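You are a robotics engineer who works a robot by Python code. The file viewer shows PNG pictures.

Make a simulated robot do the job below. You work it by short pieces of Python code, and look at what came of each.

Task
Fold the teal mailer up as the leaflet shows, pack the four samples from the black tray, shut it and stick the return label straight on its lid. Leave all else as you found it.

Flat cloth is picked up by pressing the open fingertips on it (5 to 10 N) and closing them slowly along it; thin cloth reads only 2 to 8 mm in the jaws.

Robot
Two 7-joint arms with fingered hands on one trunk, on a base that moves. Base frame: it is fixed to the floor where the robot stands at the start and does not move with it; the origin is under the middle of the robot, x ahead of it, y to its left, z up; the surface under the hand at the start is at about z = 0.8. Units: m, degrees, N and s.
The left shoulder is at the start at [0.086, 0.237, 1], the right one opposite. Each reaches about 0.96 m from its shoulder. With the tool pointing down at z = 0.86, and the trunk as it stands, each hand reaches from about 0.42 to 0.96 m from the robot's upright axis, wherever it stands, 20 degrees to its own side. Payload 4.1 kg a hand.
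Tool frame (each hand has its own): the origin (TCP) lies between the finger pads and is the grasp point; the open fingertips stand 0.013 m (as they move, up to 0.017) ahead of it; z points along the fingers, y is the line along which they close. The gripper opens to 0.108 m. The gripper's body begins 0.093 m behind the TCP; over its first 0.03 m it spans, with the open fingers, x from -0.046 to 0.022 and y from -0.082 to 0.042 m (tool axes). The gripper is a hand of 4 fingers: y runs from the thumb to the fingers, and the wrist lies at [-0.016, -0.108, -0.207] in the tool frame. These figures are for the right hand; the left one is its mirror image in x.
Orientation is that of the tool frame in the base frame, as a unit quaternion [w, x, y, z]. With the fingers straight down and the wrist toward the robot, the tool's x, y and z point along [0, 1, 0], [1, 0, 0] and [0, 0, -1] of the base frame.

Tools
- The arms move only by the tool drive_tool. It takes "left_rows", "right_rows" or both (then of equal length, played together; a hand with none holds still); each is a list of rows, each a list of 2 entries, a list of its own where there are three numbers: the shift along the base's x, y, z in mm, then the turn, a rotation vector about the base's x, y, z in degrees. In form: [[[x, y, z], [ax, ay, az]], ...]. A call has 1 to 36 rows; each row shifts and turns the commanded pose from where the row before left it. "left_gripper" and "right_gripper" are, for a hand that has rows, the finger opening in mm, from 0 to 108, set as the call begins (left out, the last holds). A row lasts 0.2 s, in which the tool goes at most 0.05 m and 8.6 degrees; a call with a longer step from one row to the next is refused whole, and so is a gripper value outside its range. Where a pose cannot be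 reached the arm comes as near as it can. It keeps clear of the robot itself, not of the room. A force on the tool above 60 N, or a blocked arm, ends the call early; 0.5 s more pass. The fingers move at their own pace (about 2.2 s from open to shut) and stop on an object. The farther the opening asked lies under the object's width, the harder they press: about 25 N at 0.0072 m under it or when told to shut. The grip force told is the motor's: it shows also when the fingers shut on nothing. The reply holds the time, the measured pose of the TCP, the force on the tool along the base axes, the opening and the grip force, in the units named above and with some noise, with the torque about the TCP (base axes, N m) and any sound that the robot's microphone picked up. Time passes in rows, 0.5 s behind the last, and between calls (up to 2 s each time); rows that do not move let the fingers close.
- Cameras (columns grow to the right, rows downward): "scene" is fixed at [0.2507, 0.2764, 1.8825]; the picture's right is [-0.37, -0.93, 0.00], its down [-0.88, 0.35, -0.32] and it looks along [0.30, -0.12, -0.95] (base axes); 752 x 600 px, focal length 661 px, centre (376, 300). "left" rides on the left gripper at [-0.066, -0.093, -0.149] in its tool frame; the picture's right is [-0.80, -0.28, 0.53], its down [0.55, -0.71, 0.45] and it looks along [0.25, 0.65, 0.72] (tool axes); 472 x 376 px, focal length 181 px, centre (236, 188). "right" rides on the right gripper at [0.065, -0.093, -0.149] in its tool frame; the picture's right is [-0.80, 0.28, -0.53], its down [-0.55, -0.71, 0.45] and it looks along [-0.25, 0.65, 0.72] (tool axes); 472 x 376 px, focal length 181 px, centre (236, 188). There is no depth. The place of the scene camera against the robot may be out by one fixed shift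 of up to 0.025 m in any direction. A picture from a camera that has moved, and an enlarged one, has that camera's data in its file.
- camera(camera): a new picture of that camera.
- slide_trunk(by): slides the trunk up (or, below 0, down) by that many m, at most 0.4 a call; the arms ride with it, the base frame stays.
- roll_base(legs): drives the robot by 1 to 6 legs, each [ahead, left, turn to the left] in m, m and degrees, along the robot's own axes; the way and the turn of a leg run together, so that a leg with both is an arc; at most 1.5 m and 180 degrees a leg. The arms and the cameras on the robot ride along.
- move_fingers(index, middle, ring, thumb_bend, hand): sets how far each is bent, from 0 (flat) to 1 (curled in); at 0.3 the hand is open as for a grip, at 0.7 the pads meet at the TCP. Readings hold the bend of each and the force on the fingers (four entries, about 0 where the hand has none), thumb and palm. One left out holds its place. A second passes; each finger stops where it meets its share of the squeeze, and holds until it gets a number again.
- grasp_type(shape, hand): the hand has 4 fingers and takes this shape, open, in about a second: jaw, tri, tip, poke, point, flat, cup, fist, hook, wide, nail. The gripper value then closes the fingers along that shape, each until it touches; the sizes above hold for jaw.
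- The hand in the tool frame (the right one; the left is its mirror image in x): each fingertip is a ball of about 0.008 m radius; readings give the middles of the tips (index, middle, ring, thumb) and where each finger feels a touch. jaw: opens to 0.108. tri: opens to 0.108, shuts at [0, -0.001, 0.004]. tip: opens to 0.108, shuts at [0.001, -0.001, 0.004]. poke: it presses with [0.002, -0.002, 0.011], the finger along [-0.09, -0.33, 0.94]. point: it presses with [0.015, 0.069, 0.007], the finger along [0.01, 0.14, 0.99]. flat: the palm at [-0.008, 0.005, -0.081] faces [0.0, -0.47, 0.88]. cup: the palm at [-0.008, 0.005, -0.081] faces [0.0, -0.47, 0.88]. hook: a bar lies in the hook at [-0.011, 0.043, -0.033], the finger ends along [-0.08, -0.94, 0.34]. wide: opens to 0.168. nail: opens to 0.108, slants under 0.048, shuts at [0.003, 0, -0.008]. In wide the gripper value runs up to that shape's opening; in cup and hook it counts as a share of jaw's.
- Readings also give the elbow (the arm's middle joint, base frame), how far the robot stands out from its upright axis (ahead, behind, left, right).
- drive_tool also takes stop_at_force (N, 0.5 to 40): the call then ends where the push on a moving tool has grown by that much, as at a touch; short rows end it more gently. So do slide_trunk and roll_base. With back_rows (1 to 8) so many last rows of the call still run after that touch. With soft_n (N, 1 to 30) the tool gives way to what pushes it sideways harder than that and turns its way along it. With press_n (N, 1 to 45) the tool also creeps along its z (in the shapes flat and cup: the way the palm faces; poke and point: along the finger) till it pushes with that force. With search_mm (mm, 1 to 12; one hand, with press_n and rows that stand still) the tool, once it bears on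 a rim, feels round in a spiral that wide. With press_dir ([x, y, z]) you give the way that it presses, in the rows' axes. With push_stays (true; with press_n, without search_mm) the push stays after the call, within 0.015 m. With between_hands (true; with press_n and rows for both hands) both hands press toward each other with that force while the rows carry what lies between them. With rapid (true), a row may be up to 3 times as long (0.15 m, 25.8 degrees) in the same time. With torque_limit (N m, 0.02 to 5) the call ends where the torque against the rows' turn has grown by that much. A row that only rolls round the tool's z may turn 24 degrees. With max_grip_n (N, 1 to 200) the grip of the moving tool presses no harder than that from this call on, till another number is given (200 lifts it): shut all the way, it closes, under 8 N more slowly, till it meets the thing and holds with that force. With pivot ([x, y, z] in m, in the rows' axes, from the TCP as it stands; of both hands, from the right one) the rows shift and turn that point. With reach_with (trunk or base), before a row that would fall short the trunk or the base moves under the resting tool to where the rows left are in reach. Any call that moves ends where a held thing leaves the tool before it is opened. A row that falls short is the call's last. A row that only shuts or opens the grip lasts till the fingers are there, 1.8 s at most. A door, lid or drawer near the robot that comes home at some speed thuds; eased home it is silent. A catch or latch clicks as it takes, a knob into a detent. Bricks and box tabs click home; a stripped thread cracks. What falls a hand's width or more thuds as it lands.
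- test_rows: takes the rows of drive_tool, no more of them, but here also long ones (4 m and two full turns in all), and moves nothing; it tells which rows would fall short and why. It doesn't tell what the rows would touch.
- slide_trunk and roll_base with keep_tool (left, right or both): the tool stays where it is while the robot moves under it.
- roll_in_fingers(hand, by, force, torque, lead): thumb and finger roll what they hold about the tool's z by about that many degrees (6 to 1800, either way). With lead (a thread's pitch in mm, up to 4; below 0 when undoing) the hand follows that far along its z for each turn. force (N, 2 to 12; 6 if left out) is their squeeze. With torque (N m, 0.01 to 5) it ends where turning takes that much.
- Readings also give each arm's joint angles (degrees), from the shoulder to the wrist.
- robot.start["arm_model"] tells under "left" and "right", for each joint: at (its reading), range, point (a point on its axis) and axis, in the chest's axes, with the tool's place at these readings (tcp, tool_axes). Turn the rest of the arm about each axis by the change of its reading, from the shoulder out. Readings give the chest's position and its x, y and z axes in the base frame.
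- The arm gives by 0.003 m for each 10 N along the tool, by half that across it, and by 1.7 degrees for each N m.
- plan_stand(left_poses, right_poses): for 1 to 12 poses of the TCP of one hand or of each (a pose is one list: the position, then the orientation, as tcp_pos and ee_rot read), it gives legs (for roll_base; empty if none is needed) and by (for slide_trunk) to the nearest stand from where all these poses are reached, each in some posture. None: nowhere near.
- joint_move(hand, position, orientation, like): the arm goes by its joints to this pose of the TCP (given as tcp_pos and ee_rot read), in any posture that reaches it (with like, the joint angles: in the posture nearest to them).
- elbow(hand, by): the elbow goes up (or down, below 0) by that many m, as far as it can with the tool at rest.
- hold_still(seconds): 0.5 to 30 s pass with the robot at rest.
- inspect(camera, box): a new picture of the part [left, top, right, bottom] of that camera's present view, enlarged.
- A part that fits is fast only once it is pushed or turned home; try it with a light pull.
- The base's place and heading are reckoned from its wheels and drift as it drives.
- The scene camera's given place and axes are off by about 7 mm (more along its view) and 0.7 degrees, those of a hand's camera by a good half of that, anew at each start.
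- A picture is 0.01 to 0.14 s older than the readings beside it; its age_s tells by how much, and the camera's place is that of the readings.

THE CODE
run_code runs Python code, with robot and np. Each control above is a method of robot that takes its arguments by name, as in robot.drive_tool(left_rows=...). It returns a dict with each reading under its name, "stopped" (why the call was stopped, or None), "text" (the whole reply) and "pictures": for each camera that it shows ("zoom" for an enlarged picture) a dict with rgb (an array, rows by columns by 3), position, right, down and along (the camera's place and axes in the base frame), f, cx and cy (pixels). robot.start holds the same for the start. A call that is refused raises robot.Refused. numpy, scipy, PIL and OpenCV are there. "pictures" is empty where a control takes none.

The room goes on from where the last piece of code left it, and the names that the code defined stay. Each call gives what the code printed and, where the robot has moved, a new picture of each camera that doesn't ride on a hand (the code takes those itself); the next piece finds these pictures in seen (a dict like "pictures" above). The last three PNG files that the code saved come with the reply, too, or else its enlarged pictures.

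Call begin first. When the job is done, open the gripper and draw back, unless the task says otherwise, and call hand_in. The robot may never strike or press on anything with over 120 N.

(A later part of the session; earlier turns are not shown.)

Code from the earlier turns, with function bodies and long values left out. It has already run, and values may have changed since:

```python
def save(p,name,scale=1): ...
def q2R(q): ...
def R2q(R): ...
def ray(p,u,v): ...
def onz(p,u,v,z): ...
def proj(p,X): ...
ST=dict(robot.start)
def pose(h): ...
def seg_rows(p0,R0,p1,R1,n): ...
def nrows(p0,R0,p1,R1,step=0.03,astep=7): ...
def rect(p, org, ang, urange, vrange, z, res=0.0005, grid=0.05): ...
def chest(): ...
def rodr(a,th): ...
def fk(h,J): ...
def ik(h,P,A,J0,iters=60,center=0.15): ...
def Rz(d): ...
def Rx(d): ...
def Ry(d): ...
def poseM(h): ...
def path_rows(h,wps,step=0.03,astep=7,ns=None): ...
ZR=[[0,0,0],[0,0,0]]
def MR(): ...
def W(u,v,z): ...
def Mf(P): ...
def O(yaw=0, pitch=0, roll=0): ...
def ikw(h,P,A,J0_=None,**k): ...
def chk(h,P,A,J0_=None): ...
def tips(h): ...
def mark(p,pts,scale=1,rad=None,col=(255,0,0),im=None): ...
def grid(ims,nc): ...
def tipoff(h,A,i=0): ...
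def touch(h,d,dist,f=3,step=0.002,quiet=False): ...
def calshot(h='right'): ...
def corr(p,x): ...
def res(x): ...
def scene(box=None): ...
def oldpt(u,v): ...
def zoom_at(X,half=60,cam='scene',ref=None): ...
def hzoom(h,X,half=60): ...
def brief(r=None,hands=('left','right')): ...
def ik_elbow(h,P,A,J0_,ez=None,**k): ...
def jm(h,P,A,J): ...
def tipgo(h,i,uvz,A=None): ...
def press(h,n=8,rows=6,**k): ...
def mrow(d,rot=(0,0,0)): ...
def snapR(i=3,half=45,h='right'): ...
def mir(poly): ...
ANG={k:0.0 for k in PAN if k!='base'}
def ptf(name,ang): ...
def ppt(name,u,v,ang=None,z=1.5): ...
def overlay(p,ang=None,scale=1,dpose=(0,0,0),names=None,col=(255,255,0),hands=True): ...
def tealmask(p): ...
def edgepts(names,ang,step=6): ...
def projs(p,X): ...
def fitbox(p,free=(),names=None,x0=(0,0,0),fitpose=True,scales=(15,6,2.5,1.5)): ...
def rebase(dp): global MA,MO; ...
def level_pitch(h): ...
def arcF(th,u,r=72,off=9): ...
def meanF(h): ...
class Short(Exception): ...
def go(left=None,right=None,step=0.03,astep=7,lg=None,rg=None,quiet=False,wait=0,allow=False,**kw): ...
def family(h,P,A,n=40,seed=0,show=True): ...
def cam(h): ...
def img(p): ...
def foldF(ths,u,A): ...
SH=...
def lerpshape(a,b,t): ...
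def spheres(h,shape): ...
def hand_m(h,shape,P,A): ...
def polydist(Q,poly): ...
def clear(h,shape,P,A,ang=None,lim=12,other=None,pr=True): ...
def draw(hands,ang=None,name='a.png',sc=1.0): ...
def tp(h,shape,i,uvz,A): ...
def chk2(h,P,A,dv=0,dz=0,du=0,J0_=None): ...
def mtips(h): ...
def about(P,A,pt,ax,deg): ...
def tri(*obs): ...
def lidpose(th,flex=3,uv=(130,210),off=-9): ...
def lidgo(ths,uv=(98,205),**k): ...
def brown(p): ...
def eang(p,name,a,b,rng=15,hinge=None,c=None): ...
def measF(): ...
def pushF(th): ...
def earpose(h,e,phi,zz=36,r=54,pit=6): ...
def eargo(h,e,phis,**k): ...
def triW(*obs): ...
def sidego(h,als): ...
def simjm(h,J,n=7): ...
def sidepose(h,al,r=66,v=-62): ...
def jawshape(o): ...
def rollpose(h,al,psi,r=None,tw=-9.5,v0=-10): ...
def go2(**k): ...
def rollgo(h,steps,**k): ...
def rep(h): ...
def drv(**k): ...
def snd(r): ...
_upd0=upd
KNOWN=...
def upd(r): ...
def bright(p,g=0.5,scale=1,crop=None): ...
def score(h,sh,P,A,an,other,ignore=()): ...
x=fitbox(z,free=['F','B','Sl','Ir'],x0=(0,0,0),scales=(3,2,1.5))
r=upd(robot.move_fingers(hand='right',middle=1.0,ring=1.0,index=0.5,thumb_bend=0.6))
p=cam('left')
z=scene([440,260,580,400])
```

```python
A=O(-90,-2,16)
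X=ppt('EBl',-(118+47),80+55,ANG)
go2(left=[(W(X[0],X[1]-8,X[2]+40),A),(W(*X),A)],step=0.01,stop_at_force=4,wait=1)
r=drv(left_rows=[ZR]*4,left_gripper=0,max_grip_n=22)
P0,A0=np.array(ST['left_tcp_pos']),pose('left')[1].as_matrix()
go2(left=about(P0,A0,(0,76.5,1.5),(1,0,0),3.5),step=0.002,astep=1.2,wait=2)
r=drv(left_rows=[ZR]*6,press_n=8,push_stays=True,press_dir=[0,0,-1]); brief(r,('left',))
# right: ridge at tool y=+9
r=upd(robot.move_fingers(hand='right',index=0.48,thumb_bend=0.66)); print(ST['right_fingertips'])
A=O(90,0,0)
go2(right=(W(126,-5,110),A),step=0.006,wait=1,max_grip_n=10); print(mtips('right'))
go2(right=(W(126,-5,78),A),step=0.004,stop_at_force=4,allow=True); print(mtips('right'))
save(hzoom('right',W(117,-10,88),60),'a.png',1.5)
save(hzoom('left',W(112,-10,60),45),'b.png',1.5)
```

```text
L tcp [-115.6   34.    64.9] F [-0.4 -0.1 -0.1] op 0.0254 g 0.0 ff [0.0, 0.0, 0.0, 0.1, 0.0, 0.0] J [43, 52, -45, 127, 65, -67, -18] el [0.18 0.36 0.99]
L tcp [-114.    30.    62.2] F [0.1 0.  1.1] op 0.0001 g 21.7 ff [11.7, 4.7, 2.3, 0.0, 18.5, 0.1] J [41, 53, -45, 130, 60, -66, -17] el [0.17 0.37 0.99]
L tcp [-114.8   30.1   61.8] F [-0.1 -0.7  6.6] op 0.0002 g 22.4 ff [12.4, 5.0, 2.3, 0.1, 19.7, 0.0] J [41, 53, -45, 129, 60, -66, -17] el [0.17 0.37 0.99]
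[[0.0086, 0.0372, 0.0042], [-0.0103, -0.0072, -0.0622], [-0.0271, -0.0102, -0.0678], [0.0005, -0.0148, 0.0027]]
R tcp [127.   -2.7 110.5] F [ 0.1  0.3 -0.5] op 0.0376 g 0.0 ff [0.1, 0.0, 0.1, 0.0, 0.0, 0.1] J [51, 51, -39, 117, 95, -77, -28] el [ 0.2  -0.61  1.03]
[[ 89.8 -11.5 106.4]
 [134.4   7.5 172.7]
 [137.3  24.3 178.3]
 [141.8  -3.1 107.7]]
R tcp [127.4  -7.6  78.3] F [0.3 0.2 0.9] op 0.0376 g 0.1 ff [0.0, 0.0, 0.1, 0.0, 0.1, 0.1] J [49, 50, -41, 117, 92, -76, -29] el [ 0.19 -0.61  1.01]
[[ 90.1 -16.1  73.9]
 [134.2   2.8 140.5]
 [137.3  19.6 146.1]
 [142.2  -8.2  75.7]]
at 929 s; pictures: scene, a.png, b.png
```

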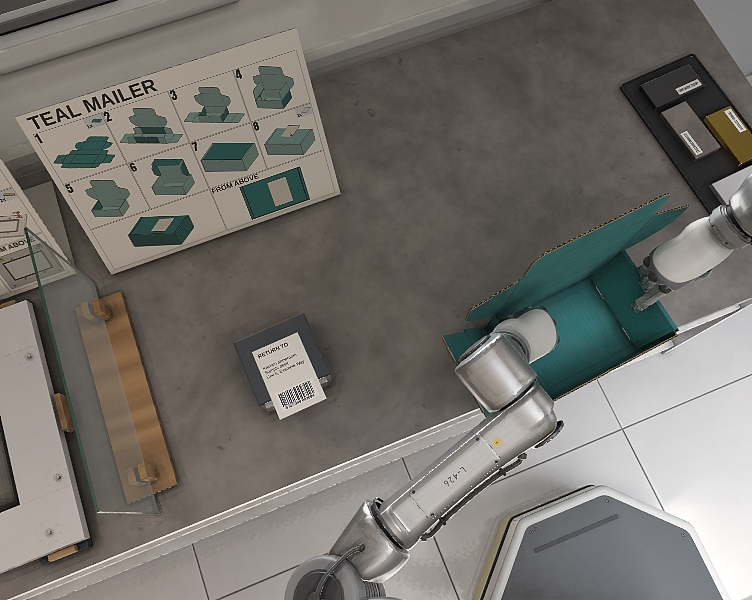

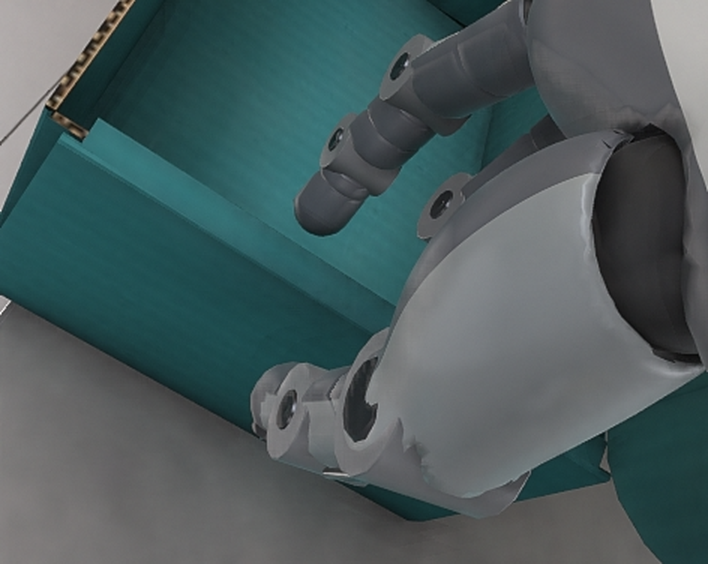

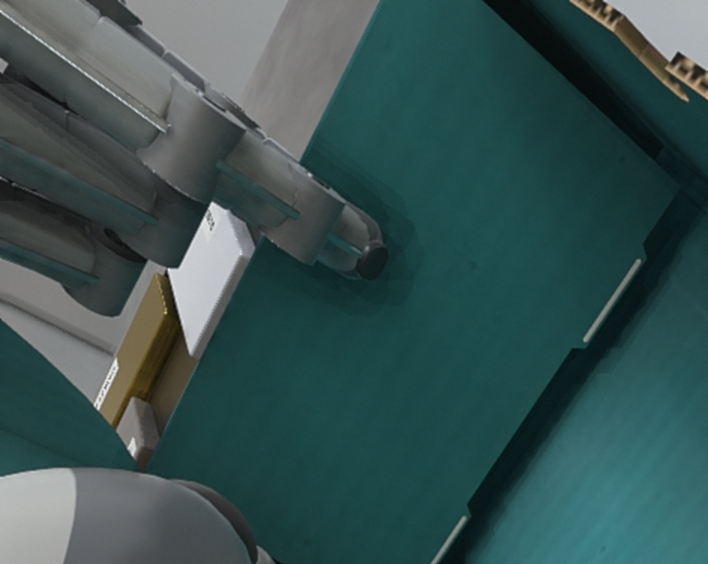

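```python
go2(right=(W(125,-5,44),O(90,0,0)),step=0.003,stop_at_force=4,allow=True); print(mtips('right')); print(ST['text'].split('right_touch')[1].split('\n')[0] if 'right_touch' in ST['text'] else '')
r=upd(robot.move_fingers(hand='right',thumb_bend=0.74)); rep('right'); print(mtips('right').tolist())
r=upd(robot.move_fingers(hand='right',index=0.55)); rep('right'); print(mtips('right').tolist())
save(hzoom('right',W(117,-10,88),60),'a.png',1.5)
save(hzoom('left',W(112,-10,50),45),'b.png',1.5)
```

```text
STOPPED: stopped in row 10 (right hand): the force on the tool changed by as much as was asked; the commanded pose now 
R tcp [125.   -3.9  57.6] F [0.5 1.2 1.6] op 0.0376 g 0.6 ff [0.1, 1.9, 0.1, 0.0, 0.0, 0.0] J [48, 49, -42, 116, 90, -74, -30] el [ 0.19 -0.61  1.  ]
[[ 87.8 -12.4  53.2]
 [132.5   6.1 120.2]
 [134.9  23.3 125.4]
 [139.8  -4.5  55. ]]
: [-, [-0.0109, 0.0101, -0.0286], -, -]
o 26 tcp [125.1  -4.1  57.4] [132.4   6.2 120.2] [128.8  -6.6  56.6] [0.5 0.5 1.3] 1.3 [0.0, 1.3, 0.1, 0.0, 1.6, 0.1] []
[[87.9, -12.7, 52.9], [132.4, 6.2, 120.2], [134.8, 23.1, 125.2], [128.8, -6.6, 56.6]]
o 16 tcp [125.2  -4.3  57.5] [132.2   6.3 120.5] [127.2  -6.8  56.8] [1.7 0.1 1.7] 1.7 [0.6, 0.8, 0.1, 0.1, 2.2, 0.0] []
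[[96.8, -13.0, 52.2], [132.2, 6.3, 120.5], [135.2, 23.0, 125.3], [127.2, -6.8, 56.8]]
at 934 s; pictures: scene, a.png, b.png
```

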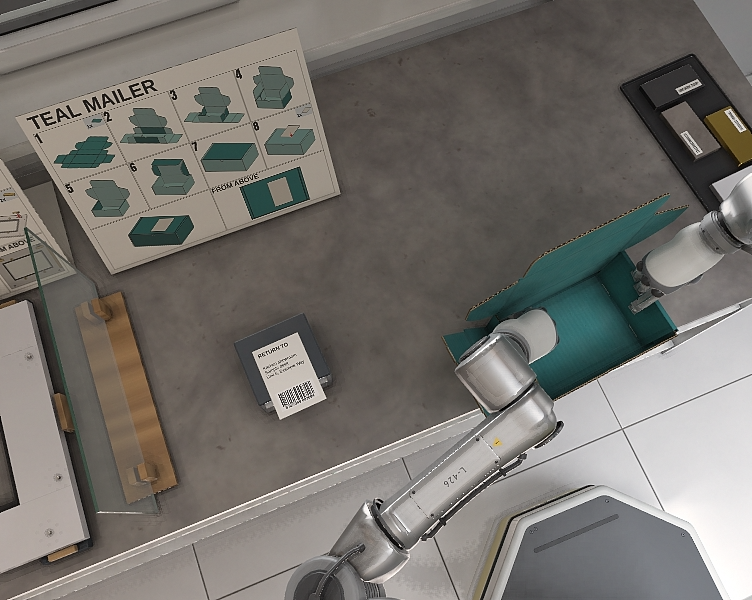

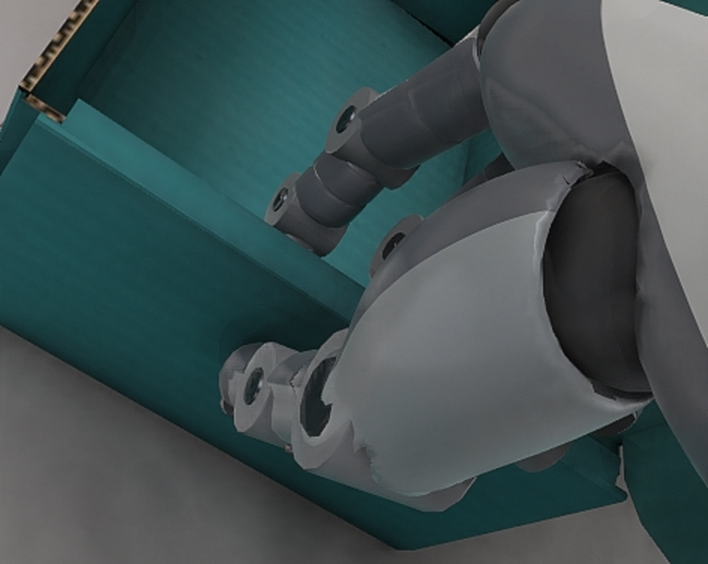

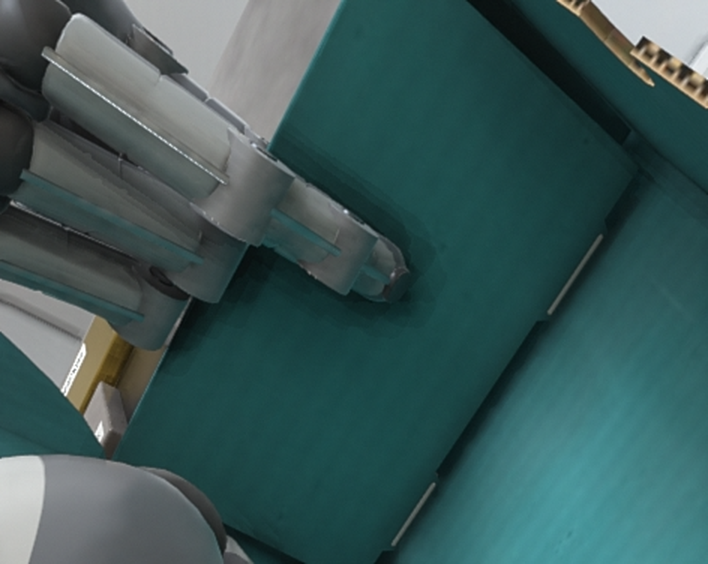

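```python
for b in (0.60,0.65):
    r=upd(robot.move_fingers(hand='right',index=b)); rep('right'); print(mtips('right').tolist())
save(hzoom('left',W(112,-30,15),30),'a.png',1.5)
r=drv(right_rows=[ZR]*8,press_n=18,press_dir=[0,0,-1],push_stays=True); rep('right'); print(mtips('right').tolist(),r['text'].split('right_touch')[1].split('\n')[0])
save(hzoom('left',W(112,-30,15),30),'b.png',1.5)
```

```text
o 15 tcp [124.6  -4.2  57.5] [132.2   5.4 120.7] [126.6  -6.7  56.8] [-0.1 -0.2  0.1] 1.4 [0.5, 0.9, 0.0, 0.1, 1.3, 0.1] []
[[99.2, -14.4, 53.2], [132.2, 5.4, 120.7], [134.6, 23.0, 125.3], [126.6, -6.7, 56.8]]
o 14 tcp [124.6  -4.2  57.6] [132.6   7.2 120.1] [127.3  -7.2  56.2] [-0.9  0.1  2. ] 1.5 [1.1, 1.6, 0.0, 0.0, 0.5, 0.0] []
[[99.8, -15.3, 52.4], [132.6, 7.2, 120.1], [134.6, 23.0, 125.4], [127.3, -7.2, 56.2]]
o 12 tcp [124.4  -3.6  57.7] [132.    6.9 120.9] [125.9  -5.4  55.4] [ 2.1 -0.3 17.1] 11.6 [1.5, 17.0, 0.1, 0.0, 4.5, 0.0] []
[[99.6, -14.6, 52.6], [132.0, 6.9, 120.9], [134.8, 22.9, 125.7], [125.9, -5.4, 55.4]] : [[0.0116, 0.0184, 0.0063], [-0.0112, 0.0128, -0.0283], -, [0.0019, 0.0043, 0.0017]]
at 939 s; pictures: scene, a.png, b.png
```

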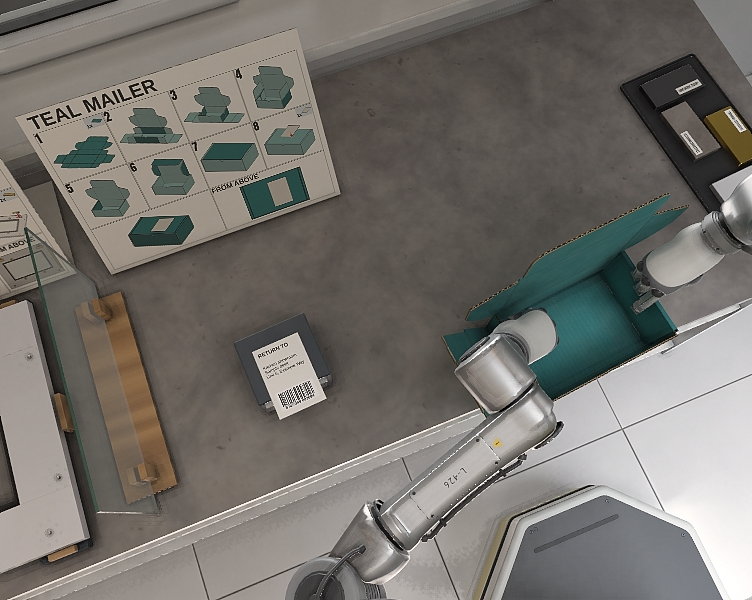

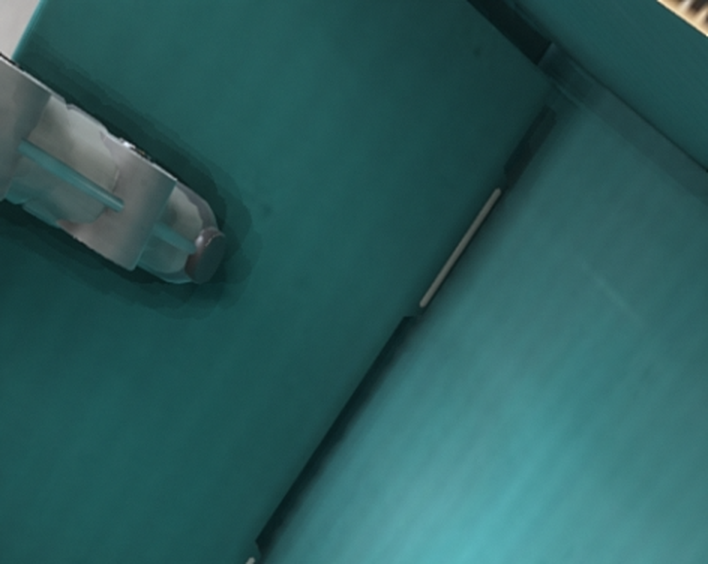

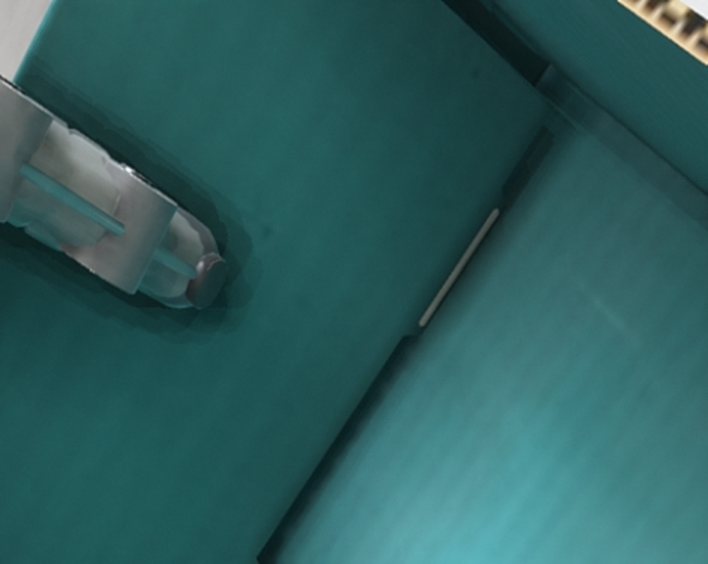

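```python
r=drv(right_rows=[ZR]*6,press_n=3,press_dir=[0,0,-1],max_grip_n=200); rep('right')
r=drv(right_rows=[mrow([0,0,1])]*2+[ZR]*2); rep('right')
for b in (0.66,0.70):
    r=upd(robot.move_fingers(hand='right',index=b)); rep('right'); print(mtips('right').tolist(),ST['right_bend'])
save(hzoom('left',W(112,-30,15),30),'a.png',1.5)
```

```text
o 13 tcp [125.   -5.6  56.2] [133.6   5.8 117.3] [126.   -7.3  55. ] [1.1 0.1 1.4] 3.0 [1.6, 2.6, 0.1, 0.0, 3.0, 0.0] []
o 12 tcp [125.2  -5.2  56.7] [132.5   4.7 118.6] [125.   -8.1  55.3] [ 3.6 -0.6 -0.6] 2.8 [1.4, 0.1, 0.1, 0.0, 4.7, 0.0] []
o 13 tcp [124.9  -4.7  59.6] [132.4   5.5 121.3] [127.8  -6.5  58.8] [-1.2 -0.2  0.3] 2.8 [3.2, 0.1, 0.0, 0.0, 1.9, 0.1] []
[[102.0, -14.7, 53.2], [132.4, 5.5, 121.3], [134.9, 22.5, 127.4], [127.8, -6.5, 58.8]] [0.57, 1.0, 1.0, 0.76]
o 12 tcp [124.   -3.9  60.3] [131.6   6.3 122. ] [126.2  -6.4  58.2] [-0.7 -0.1  3.5] 4.5 [4.8, 0.0, 0.0, 0.0, 4.9, 0.1] []
[[101.0, -14.2, 52.6], [131.6, 6.3, 122.0], [134.1, 23.3, 128.1], [126.2, -6.4, 58.2]] [0.56, 1.0, 1.0, 0.72]
at 946 s; pictures: scene, a.png
```

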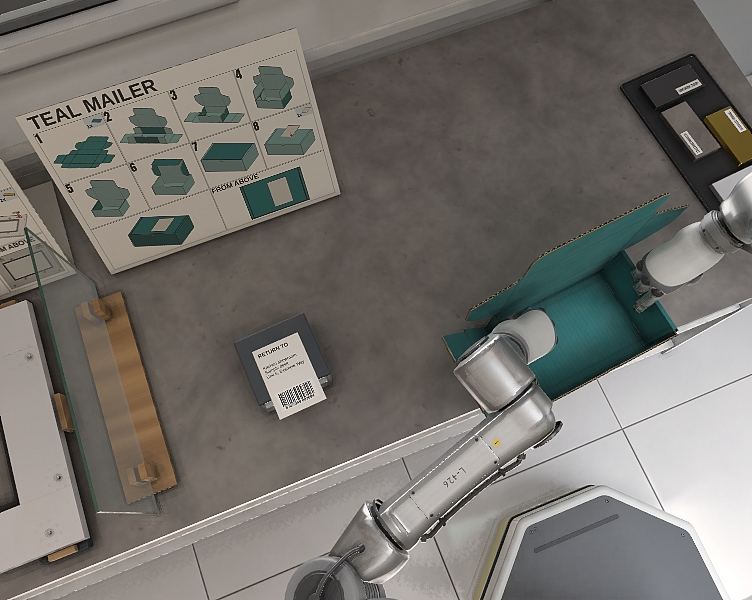

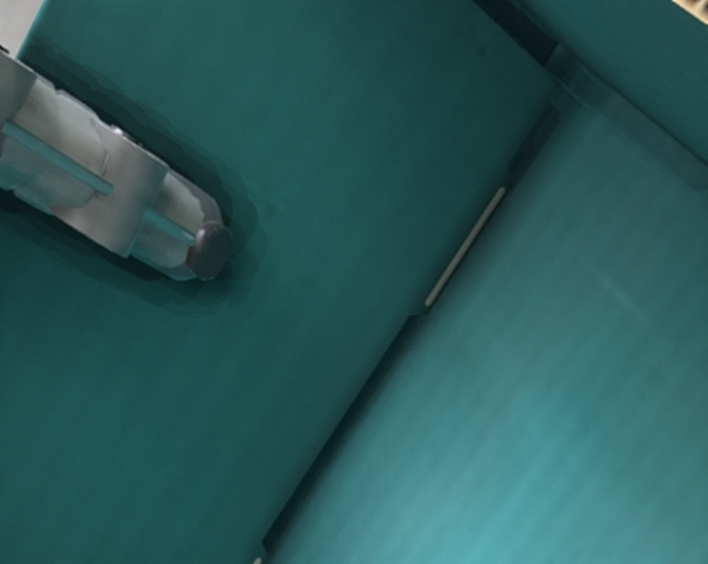

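```python
r=upd(robot.move_fingers(hand='right',index=0.45,thumb_bend=0.6))
go2(right=(W(117,-4,66),O(90,-6,0)),step=0.004,astep=2,quiet=True)
r=upd(robot.grasp_type(shape='tip',hand='right')); print(ST['right_fingertips'])
r=drv(right_rows=[ZR]*8,right_gripper=36,max_grip_n=25); rep('right'); print(mtips('right').tolist())
go2(right=(W(117,-4,48),O(90,-6,0)),step=0.002,stop_at_force=3,allow=True); print(mtips('right').tolist(),ST['text'].split('right_touch')[1].split('\n')[0] if 'right_touch' in ST['text'] else '')
r=drv(right_rows=[mrow([0,0,1.5])]*2+[ZR]); 
r=drv(right_rows=[ZR]*4,right_gripper=20); rep('right'); print(mtips('right').tolist())
r=drv(right_rows=[ZR]*6,right_gripper=0); rep('right'); print(mtips('right').tolist())
save(hzoom('left',W(112,-30,15),30),'a.png',1.5)
save(hzoom('right',W(117,-10,88),60),'b.png',1.5)
```

```text
[[0.001, 0.0595, 0.004], [-0.0084, -0.005, -0.0522], [-0.0268, -0.0075, -0.0602], [-0.0071, -0.06, 0.002]]
o 38 tcp [117.8  -4.7  65.6] [116.    5.4 117.6] [144.4  -2.7  64.5] [ 0.3 -0.4  0.7] 0.0 [0.0, 0.1, 0.0, 0.0, 0.1, 0.0] []
[[92.8, -4.2, 59.4], [116.0, 5.4, 117.6], [118.9, 21.8, 126.4], [144.4, -2.7, 64.5]]
STOPPED: stopped in row 5 (right hand): the force on the tool changed by as much as was asked; the commanded pose now l
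R tcp [115.7  -3.5  61.6] F [-0.3 -0.5  2.1] op 0.0381 g 0.0 ff [0.1, 1.6, 0.1, 0.1, 0.0, 0.0] J [51, 47, -46, 116, 86, -78, -26] el [ 0.21 -0.59  1.01]
[[90.6, -2.9, 55.4], [114.6, 4.6, 113.7], [116.8, 22.9, 122.5], [142.3, -1.5, 60.5]] : [-, [-0.0102, 0.0012, -0.0259], -, -]
o 20 tcp [116.8  -3.9  62.7] [114.1   5.1 122.3] [132.9  -4.2  62.7] [-0.3  0.4  0.4] 0.1 [0.6, 0.0, 0.1, 0.0, 0.0, 0.0] []
[[102.9, -5.1, 57.9], [114.1, 5.1, 122.3], [115.7, 22.0, 131.1], [132.9, -4.2, 62.7]]
o 10 tcp [117.4  -4.1  62.4] [113.9   4.8 125.6] [125.4  -5.1  61.1] [ 2.9 -0.9  1.4] 24.4 [19.1, 0.0, 0.0, 0.1, 22.2, 0.0] []
[[106.2, -6.0, 58.4], [113.9, 4.8, 125.6], [113.7, 24.1, 134.2], [125.4, -5.1, 61.1]]
at 960 s; pictures: scene, a.png, b.png
```

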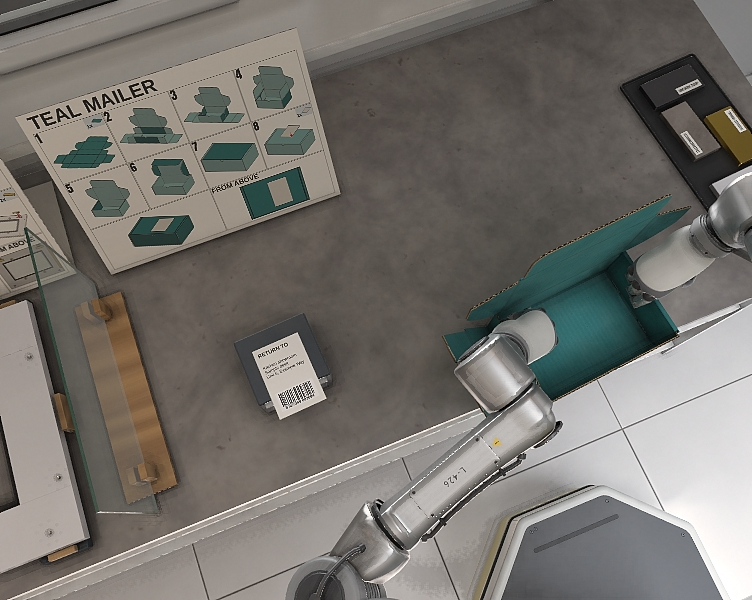

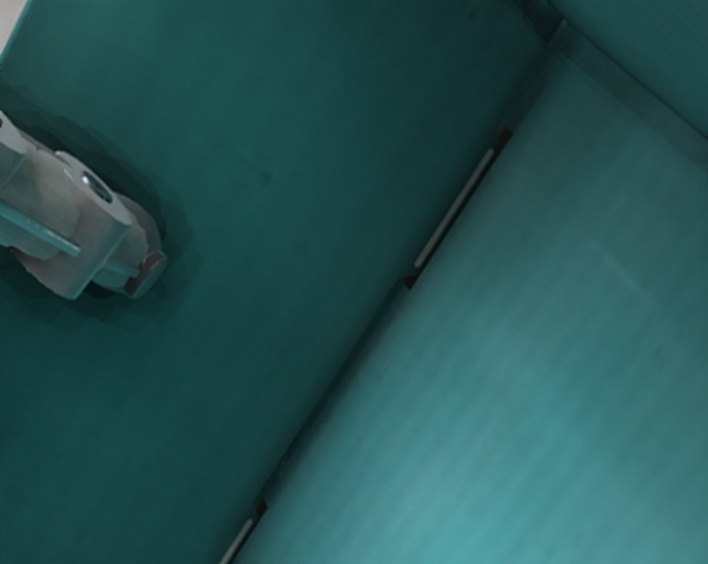

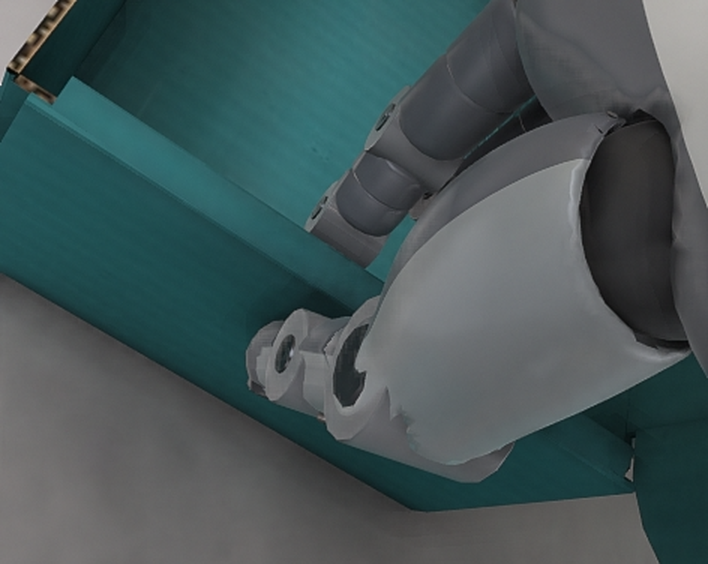

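```python
P,A=np.array(ST['right_tcp_pos']),pose('right')[1].as_matrix()
go2(right=(P,O(90,-10,0)),step=0.004,astep=1.5,max_grip_n=12,wait=2,quiet=True); rep('right')
for n in (20,32):
    r=drv(right_rows=[ZR]*10,press_n=n,press_dir=[0,0,-1],push_stays=True); rep('right'); print(mtips('right').tolist(),r['text'].split('right_touch')[1].split('\n')[0])
    save(hzoom('left',W(112,-30,15),30),'a.png' if n==20 else 'b.png',1.5)
save(hzoom('right',W(117,-10,88),60),'c.png',1.5)
```

```text
o 10 tcp [116.2  -4.   60.9] [108.1   5.4 123.6] [126.2  -4.7  59.7] [ 1.  -0.8 -0.8] 12.2 [9.1, 0.0, 0.0, 0.0, 10.5, 0.0] []
o 14 tcp [114.4  -2.8  47. ] [105.5   5.3 111. ] [124.1  -3.2  47. ] [ 1.8 -0.6 16.6] 12.4 [7.6, 8.0, 0.0, 0.0, 12.2, 0.0] []
[[104.4, -3.3, 42.8], [105.5, 5.3, 111.0], [105.6, 25.2, 118.5], [124.1, -3.2, 47.0]] : [[0.001, 0.0051, 0.0029], [-0.0106, -0.0042, -0.0368], -, [0.0013, -0.005, 0.0015]]
o 12 tcp [113.3  -2.1  44. ] [103.8   6.  112.4] [125.5  -1.9  42.9] [-1.7 -0.6 31.6] 12.2 [8.0, 20.2, 0.1, 0.0, 13.6, 0.1] []
[[106.0, -4.0, 40.2], [103.8, 6.0, 112.4], [104.1, 25.3, 115.6], [125.5, -1.9, 42.9]] : [[0.0024, 0.003, 0.0031], [-0.0095, -0.0067, -0.0412], -, [0.0002, -0.0072, 0.0025]]
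at 966 s; pictures: scene, a.png, b.png, c.png
```

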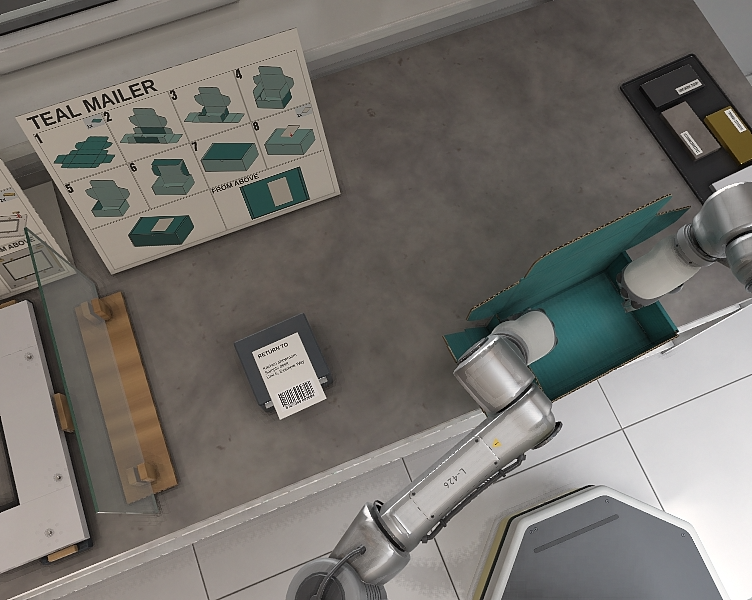

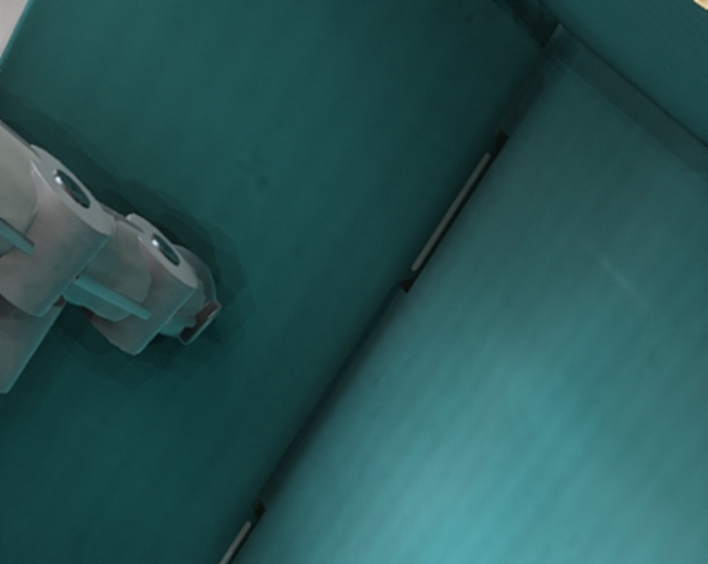

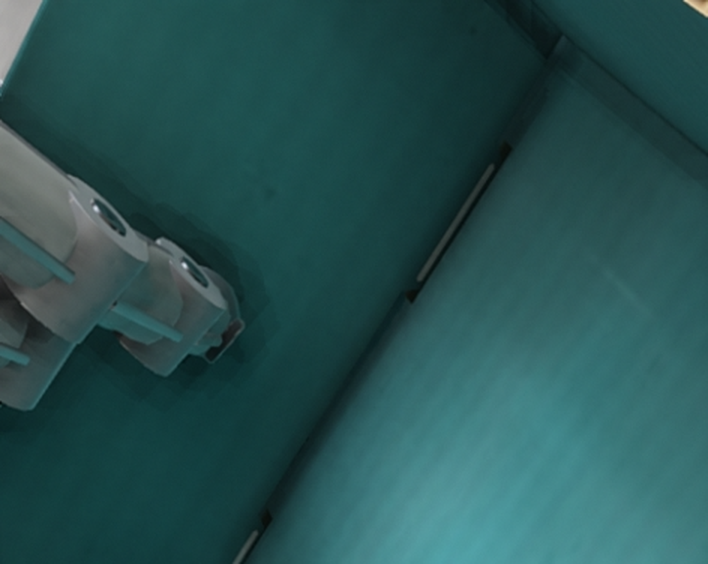

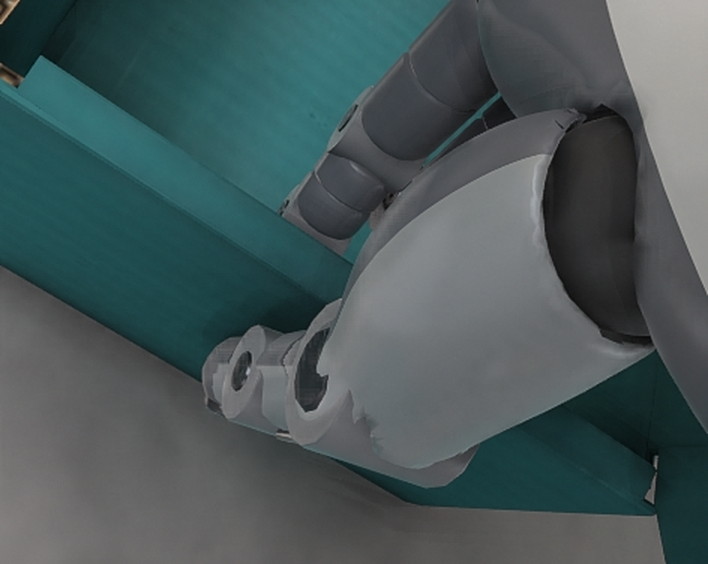

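```python
p=hzoom('left',W(112,-35,5),30); bright(p,0.6,4,(110,70,350,310)).save('a.png')
z=scene([580,240,680,360]); bright(z,0.6,1.6).save('b.png')
p=hzoom('right',W(117,-72,82),30); save(p,'c.png',1.7)
```

```text
at 966 s; pictures: a.png, b.png, c.png
```

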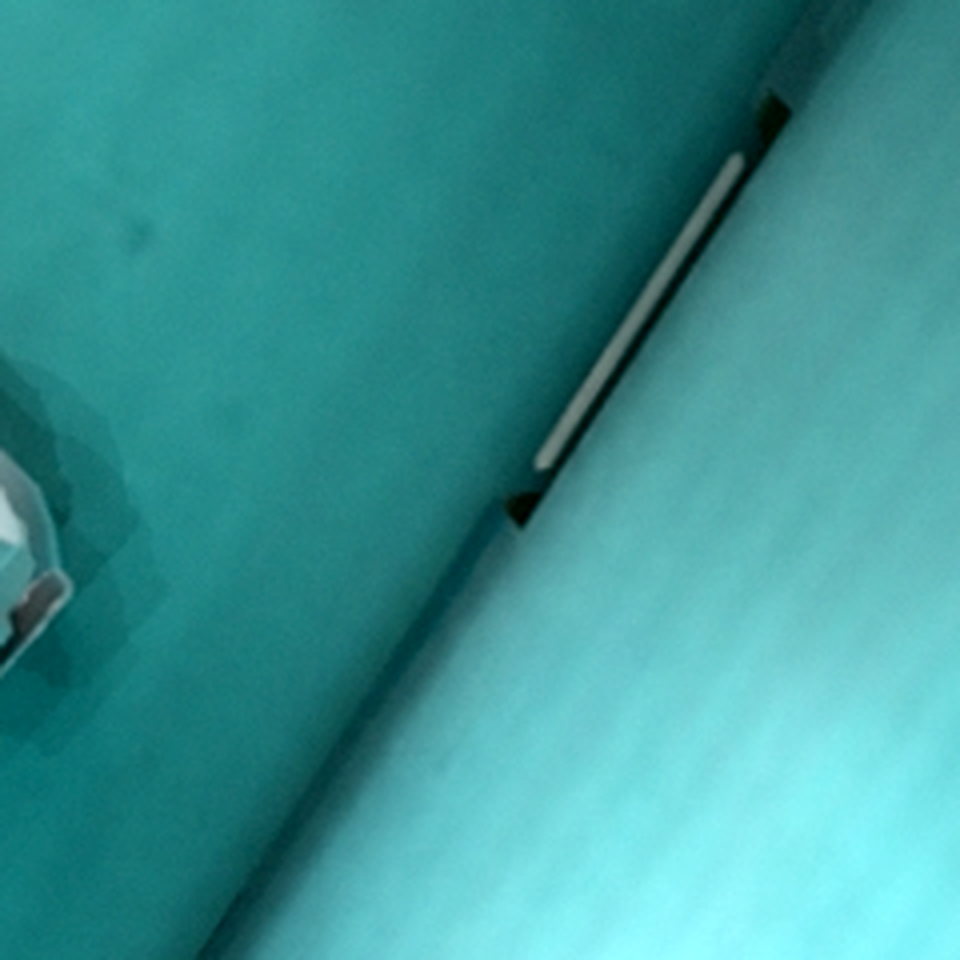

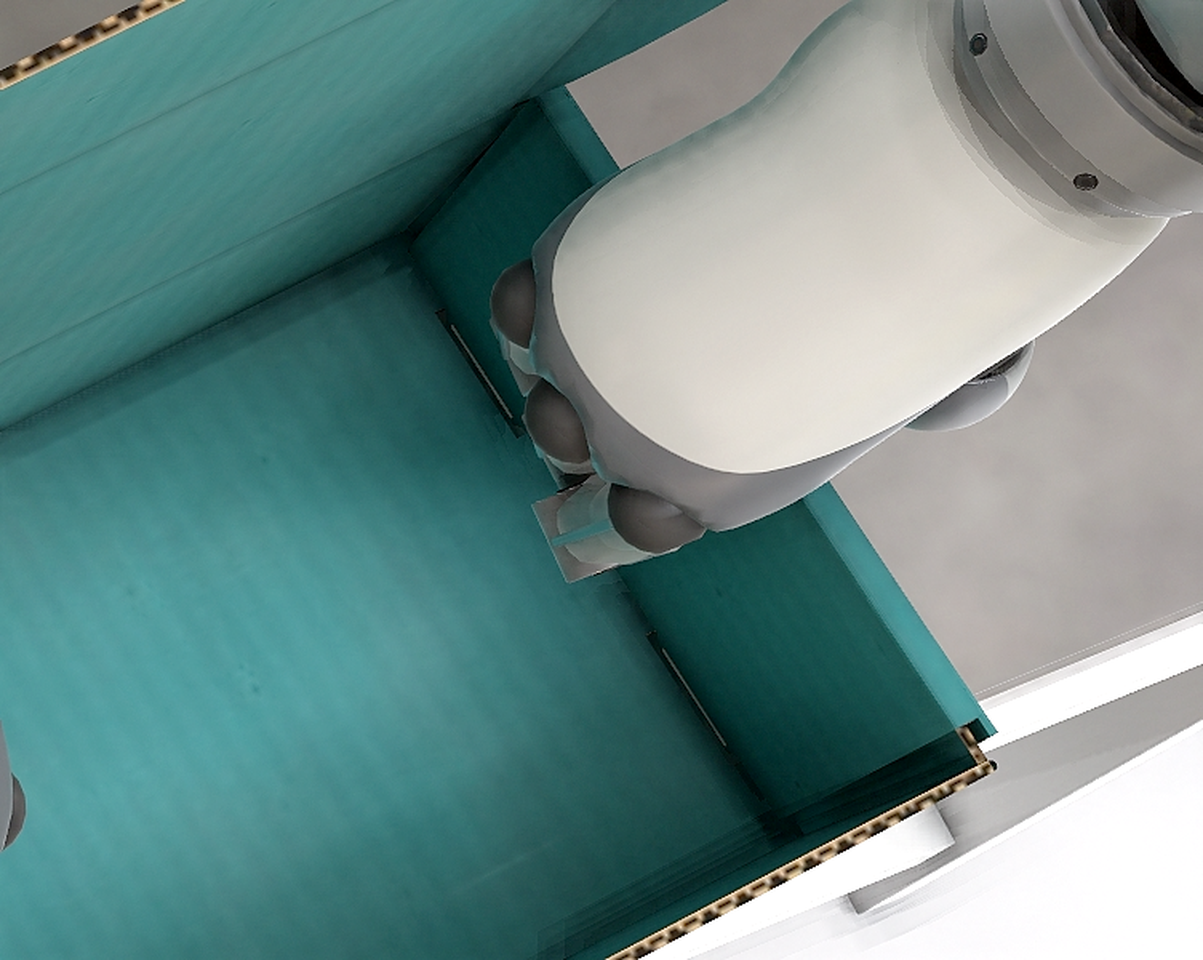

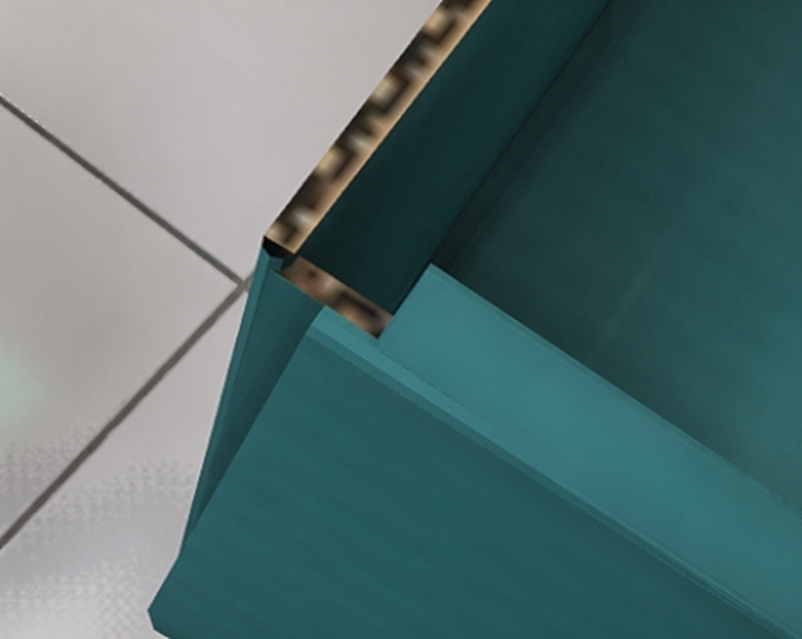

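```python
def upd(r):
    _upd0(r)
    ex=[l for l in r.get('text','').split('\n') if l and (not l.startswith(KNOWN) or any(w in l.lower() for w in ('click','sound','heard','thud','crack')))]
    if ex: print('   [[',' | '.join(ex),']]')
    return r
r=drv(right_rows=[ZR]*10,press_n=38,press_dir=[0,0,-1],push_stays=True,max_grip_n=25,right_gripper=0); rep('right')
r=upd(robot.hold_still(seconds=15)); rep('right')
p=hzoom('left',W(112,-35,5),30); bright(p,0.6,3,(110,70,350,310)).save('a.png')
r=drv(right_rows=[ZR]*6,right_gripper=24); rep('right')
r=drv(right_rows=[mrow([0,0,2])]*8+[ZR]*3); rep('right')
p=hzoom('left',W(112,-35,5),30); bright(p,0.6,3,(110,70,350,310)).save('b.png')
```

```text
o 12 tcp [113.6  -1.7  43. ] [103.8   6.2 111.4] [126.5  -2.   42.1] [-3.2 -2.9 37.7] 25.6 [19.6, 23.7, 0.0, 0.1, 27.7, 0.0] []
o 11 tcp [113.6  -1.5  42.8] [103.7   6.4 111.2] [126.5  -1.8  42. ] [-1.6 -2.2 36.3] 24.8 [19.3, 23.0, 0.1, 0.0, 27.5, 0.0] []
o 25 tcp [113.8  -2.4  28.1] [108.7   5.7  78.8] [134.7  -1.4  29.2] [-7.7  2.   4.7] 0.0 [0.0, 0.0, 10.5, 0.1, 0.5, 0.0] []
o 24 tcp [114.5  -4.5  41. ] [109.5   4.   91.6] [135.3  -3.3  42. ] [-8.3 -0.2 -3.2] 0.0 [0.0, 0.0, 9.0, 0.1, 0.7, 0.1] []
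at 989 s; pictures: scene, a.png, b.png
```

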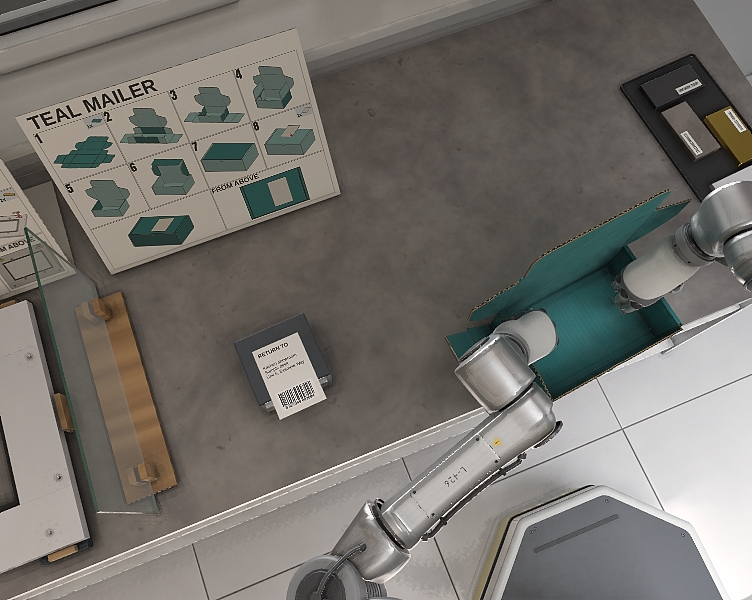

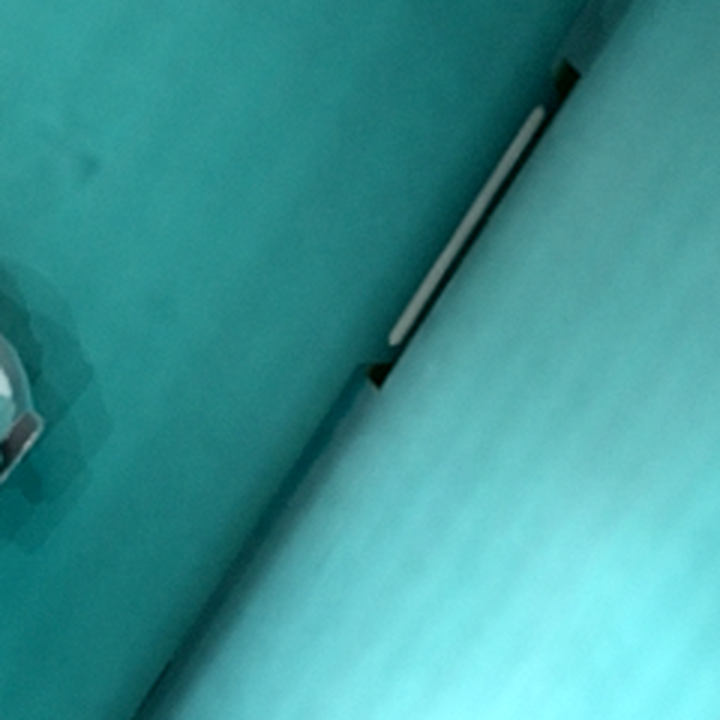

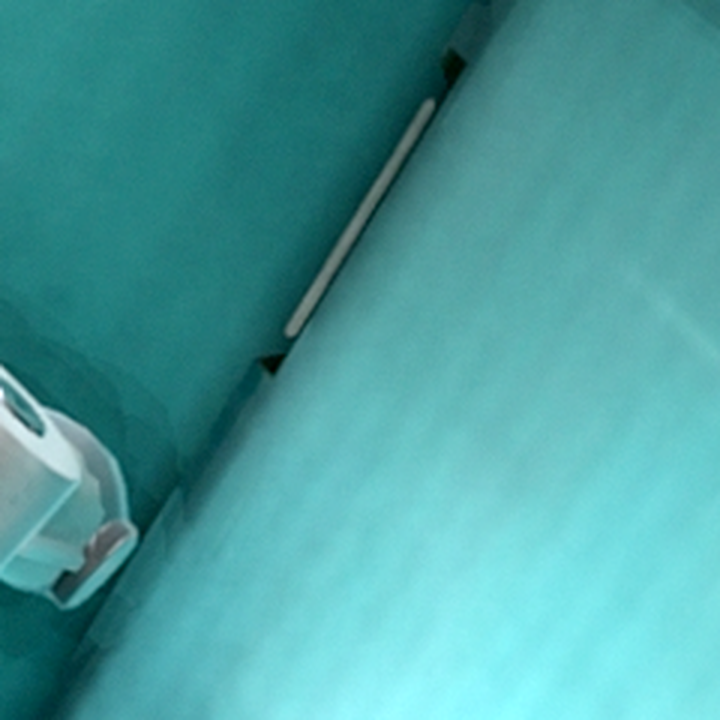

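```python
r=drv(right_rows=[mrow([-2,0,2])]*2+[mrow([0,0,5])]*5+[ZR]*1,right_gripper=34); rep('right')
r=drv(right_rows=[mrow([1,0,10])]*6+[ZR]*1); rep('right')
go2(right=(W(170,-10,140),O(90,0,0)),step=0.02,quiet=True)
p=hzoom('left',W(112,-10,20),40); bright(p,0.6,2).save('a.png')
z=scene([580,240,690,360]); bright(z,0.6,1.5).save('b.png')
brief()
```

```text
o 34 tcp [113.1  -3.7  70.6] [108.8   4.7 121.3] [139.2  -1.5  72.3] [ 0.2 -0.5  0. ] 0.1 [0.0, 0.0, 0.0, 0.0, 0.0, 0.0] []
o 34 tcp [119.2  -3.9 131.8] [114.9   4.5 182.5] [145.3  -1.7 133.5] [-0.1 -0.6  0.2] 0.0 [0.0, 0.0, 0.0, 0.0, 0.0, 0.0] []
L tcp [-114.8   30.3   50.1] F [-1.4 -0.7  8.6] op 0.0003 g 22.3 ff [15.9, 4.0, 2.8, 0.0, 24.1, 0.0] J [40, 52, -46, 129, 59, -65, -18] el [0.17 0.37 0.98]
R tcp [168.7  -9.8 137.7] F [-0.  -0.2  0. ] op 0.0336 g 0.0 ff [0.0, 0.0, 0.1, 0.1, 0.0, 0.1] J [51, 56, -35, 118, 101, -80, -30] el [ 0.18 -0.64  1.05]
at 995 s; pictures: scene, a.png, b.png
```

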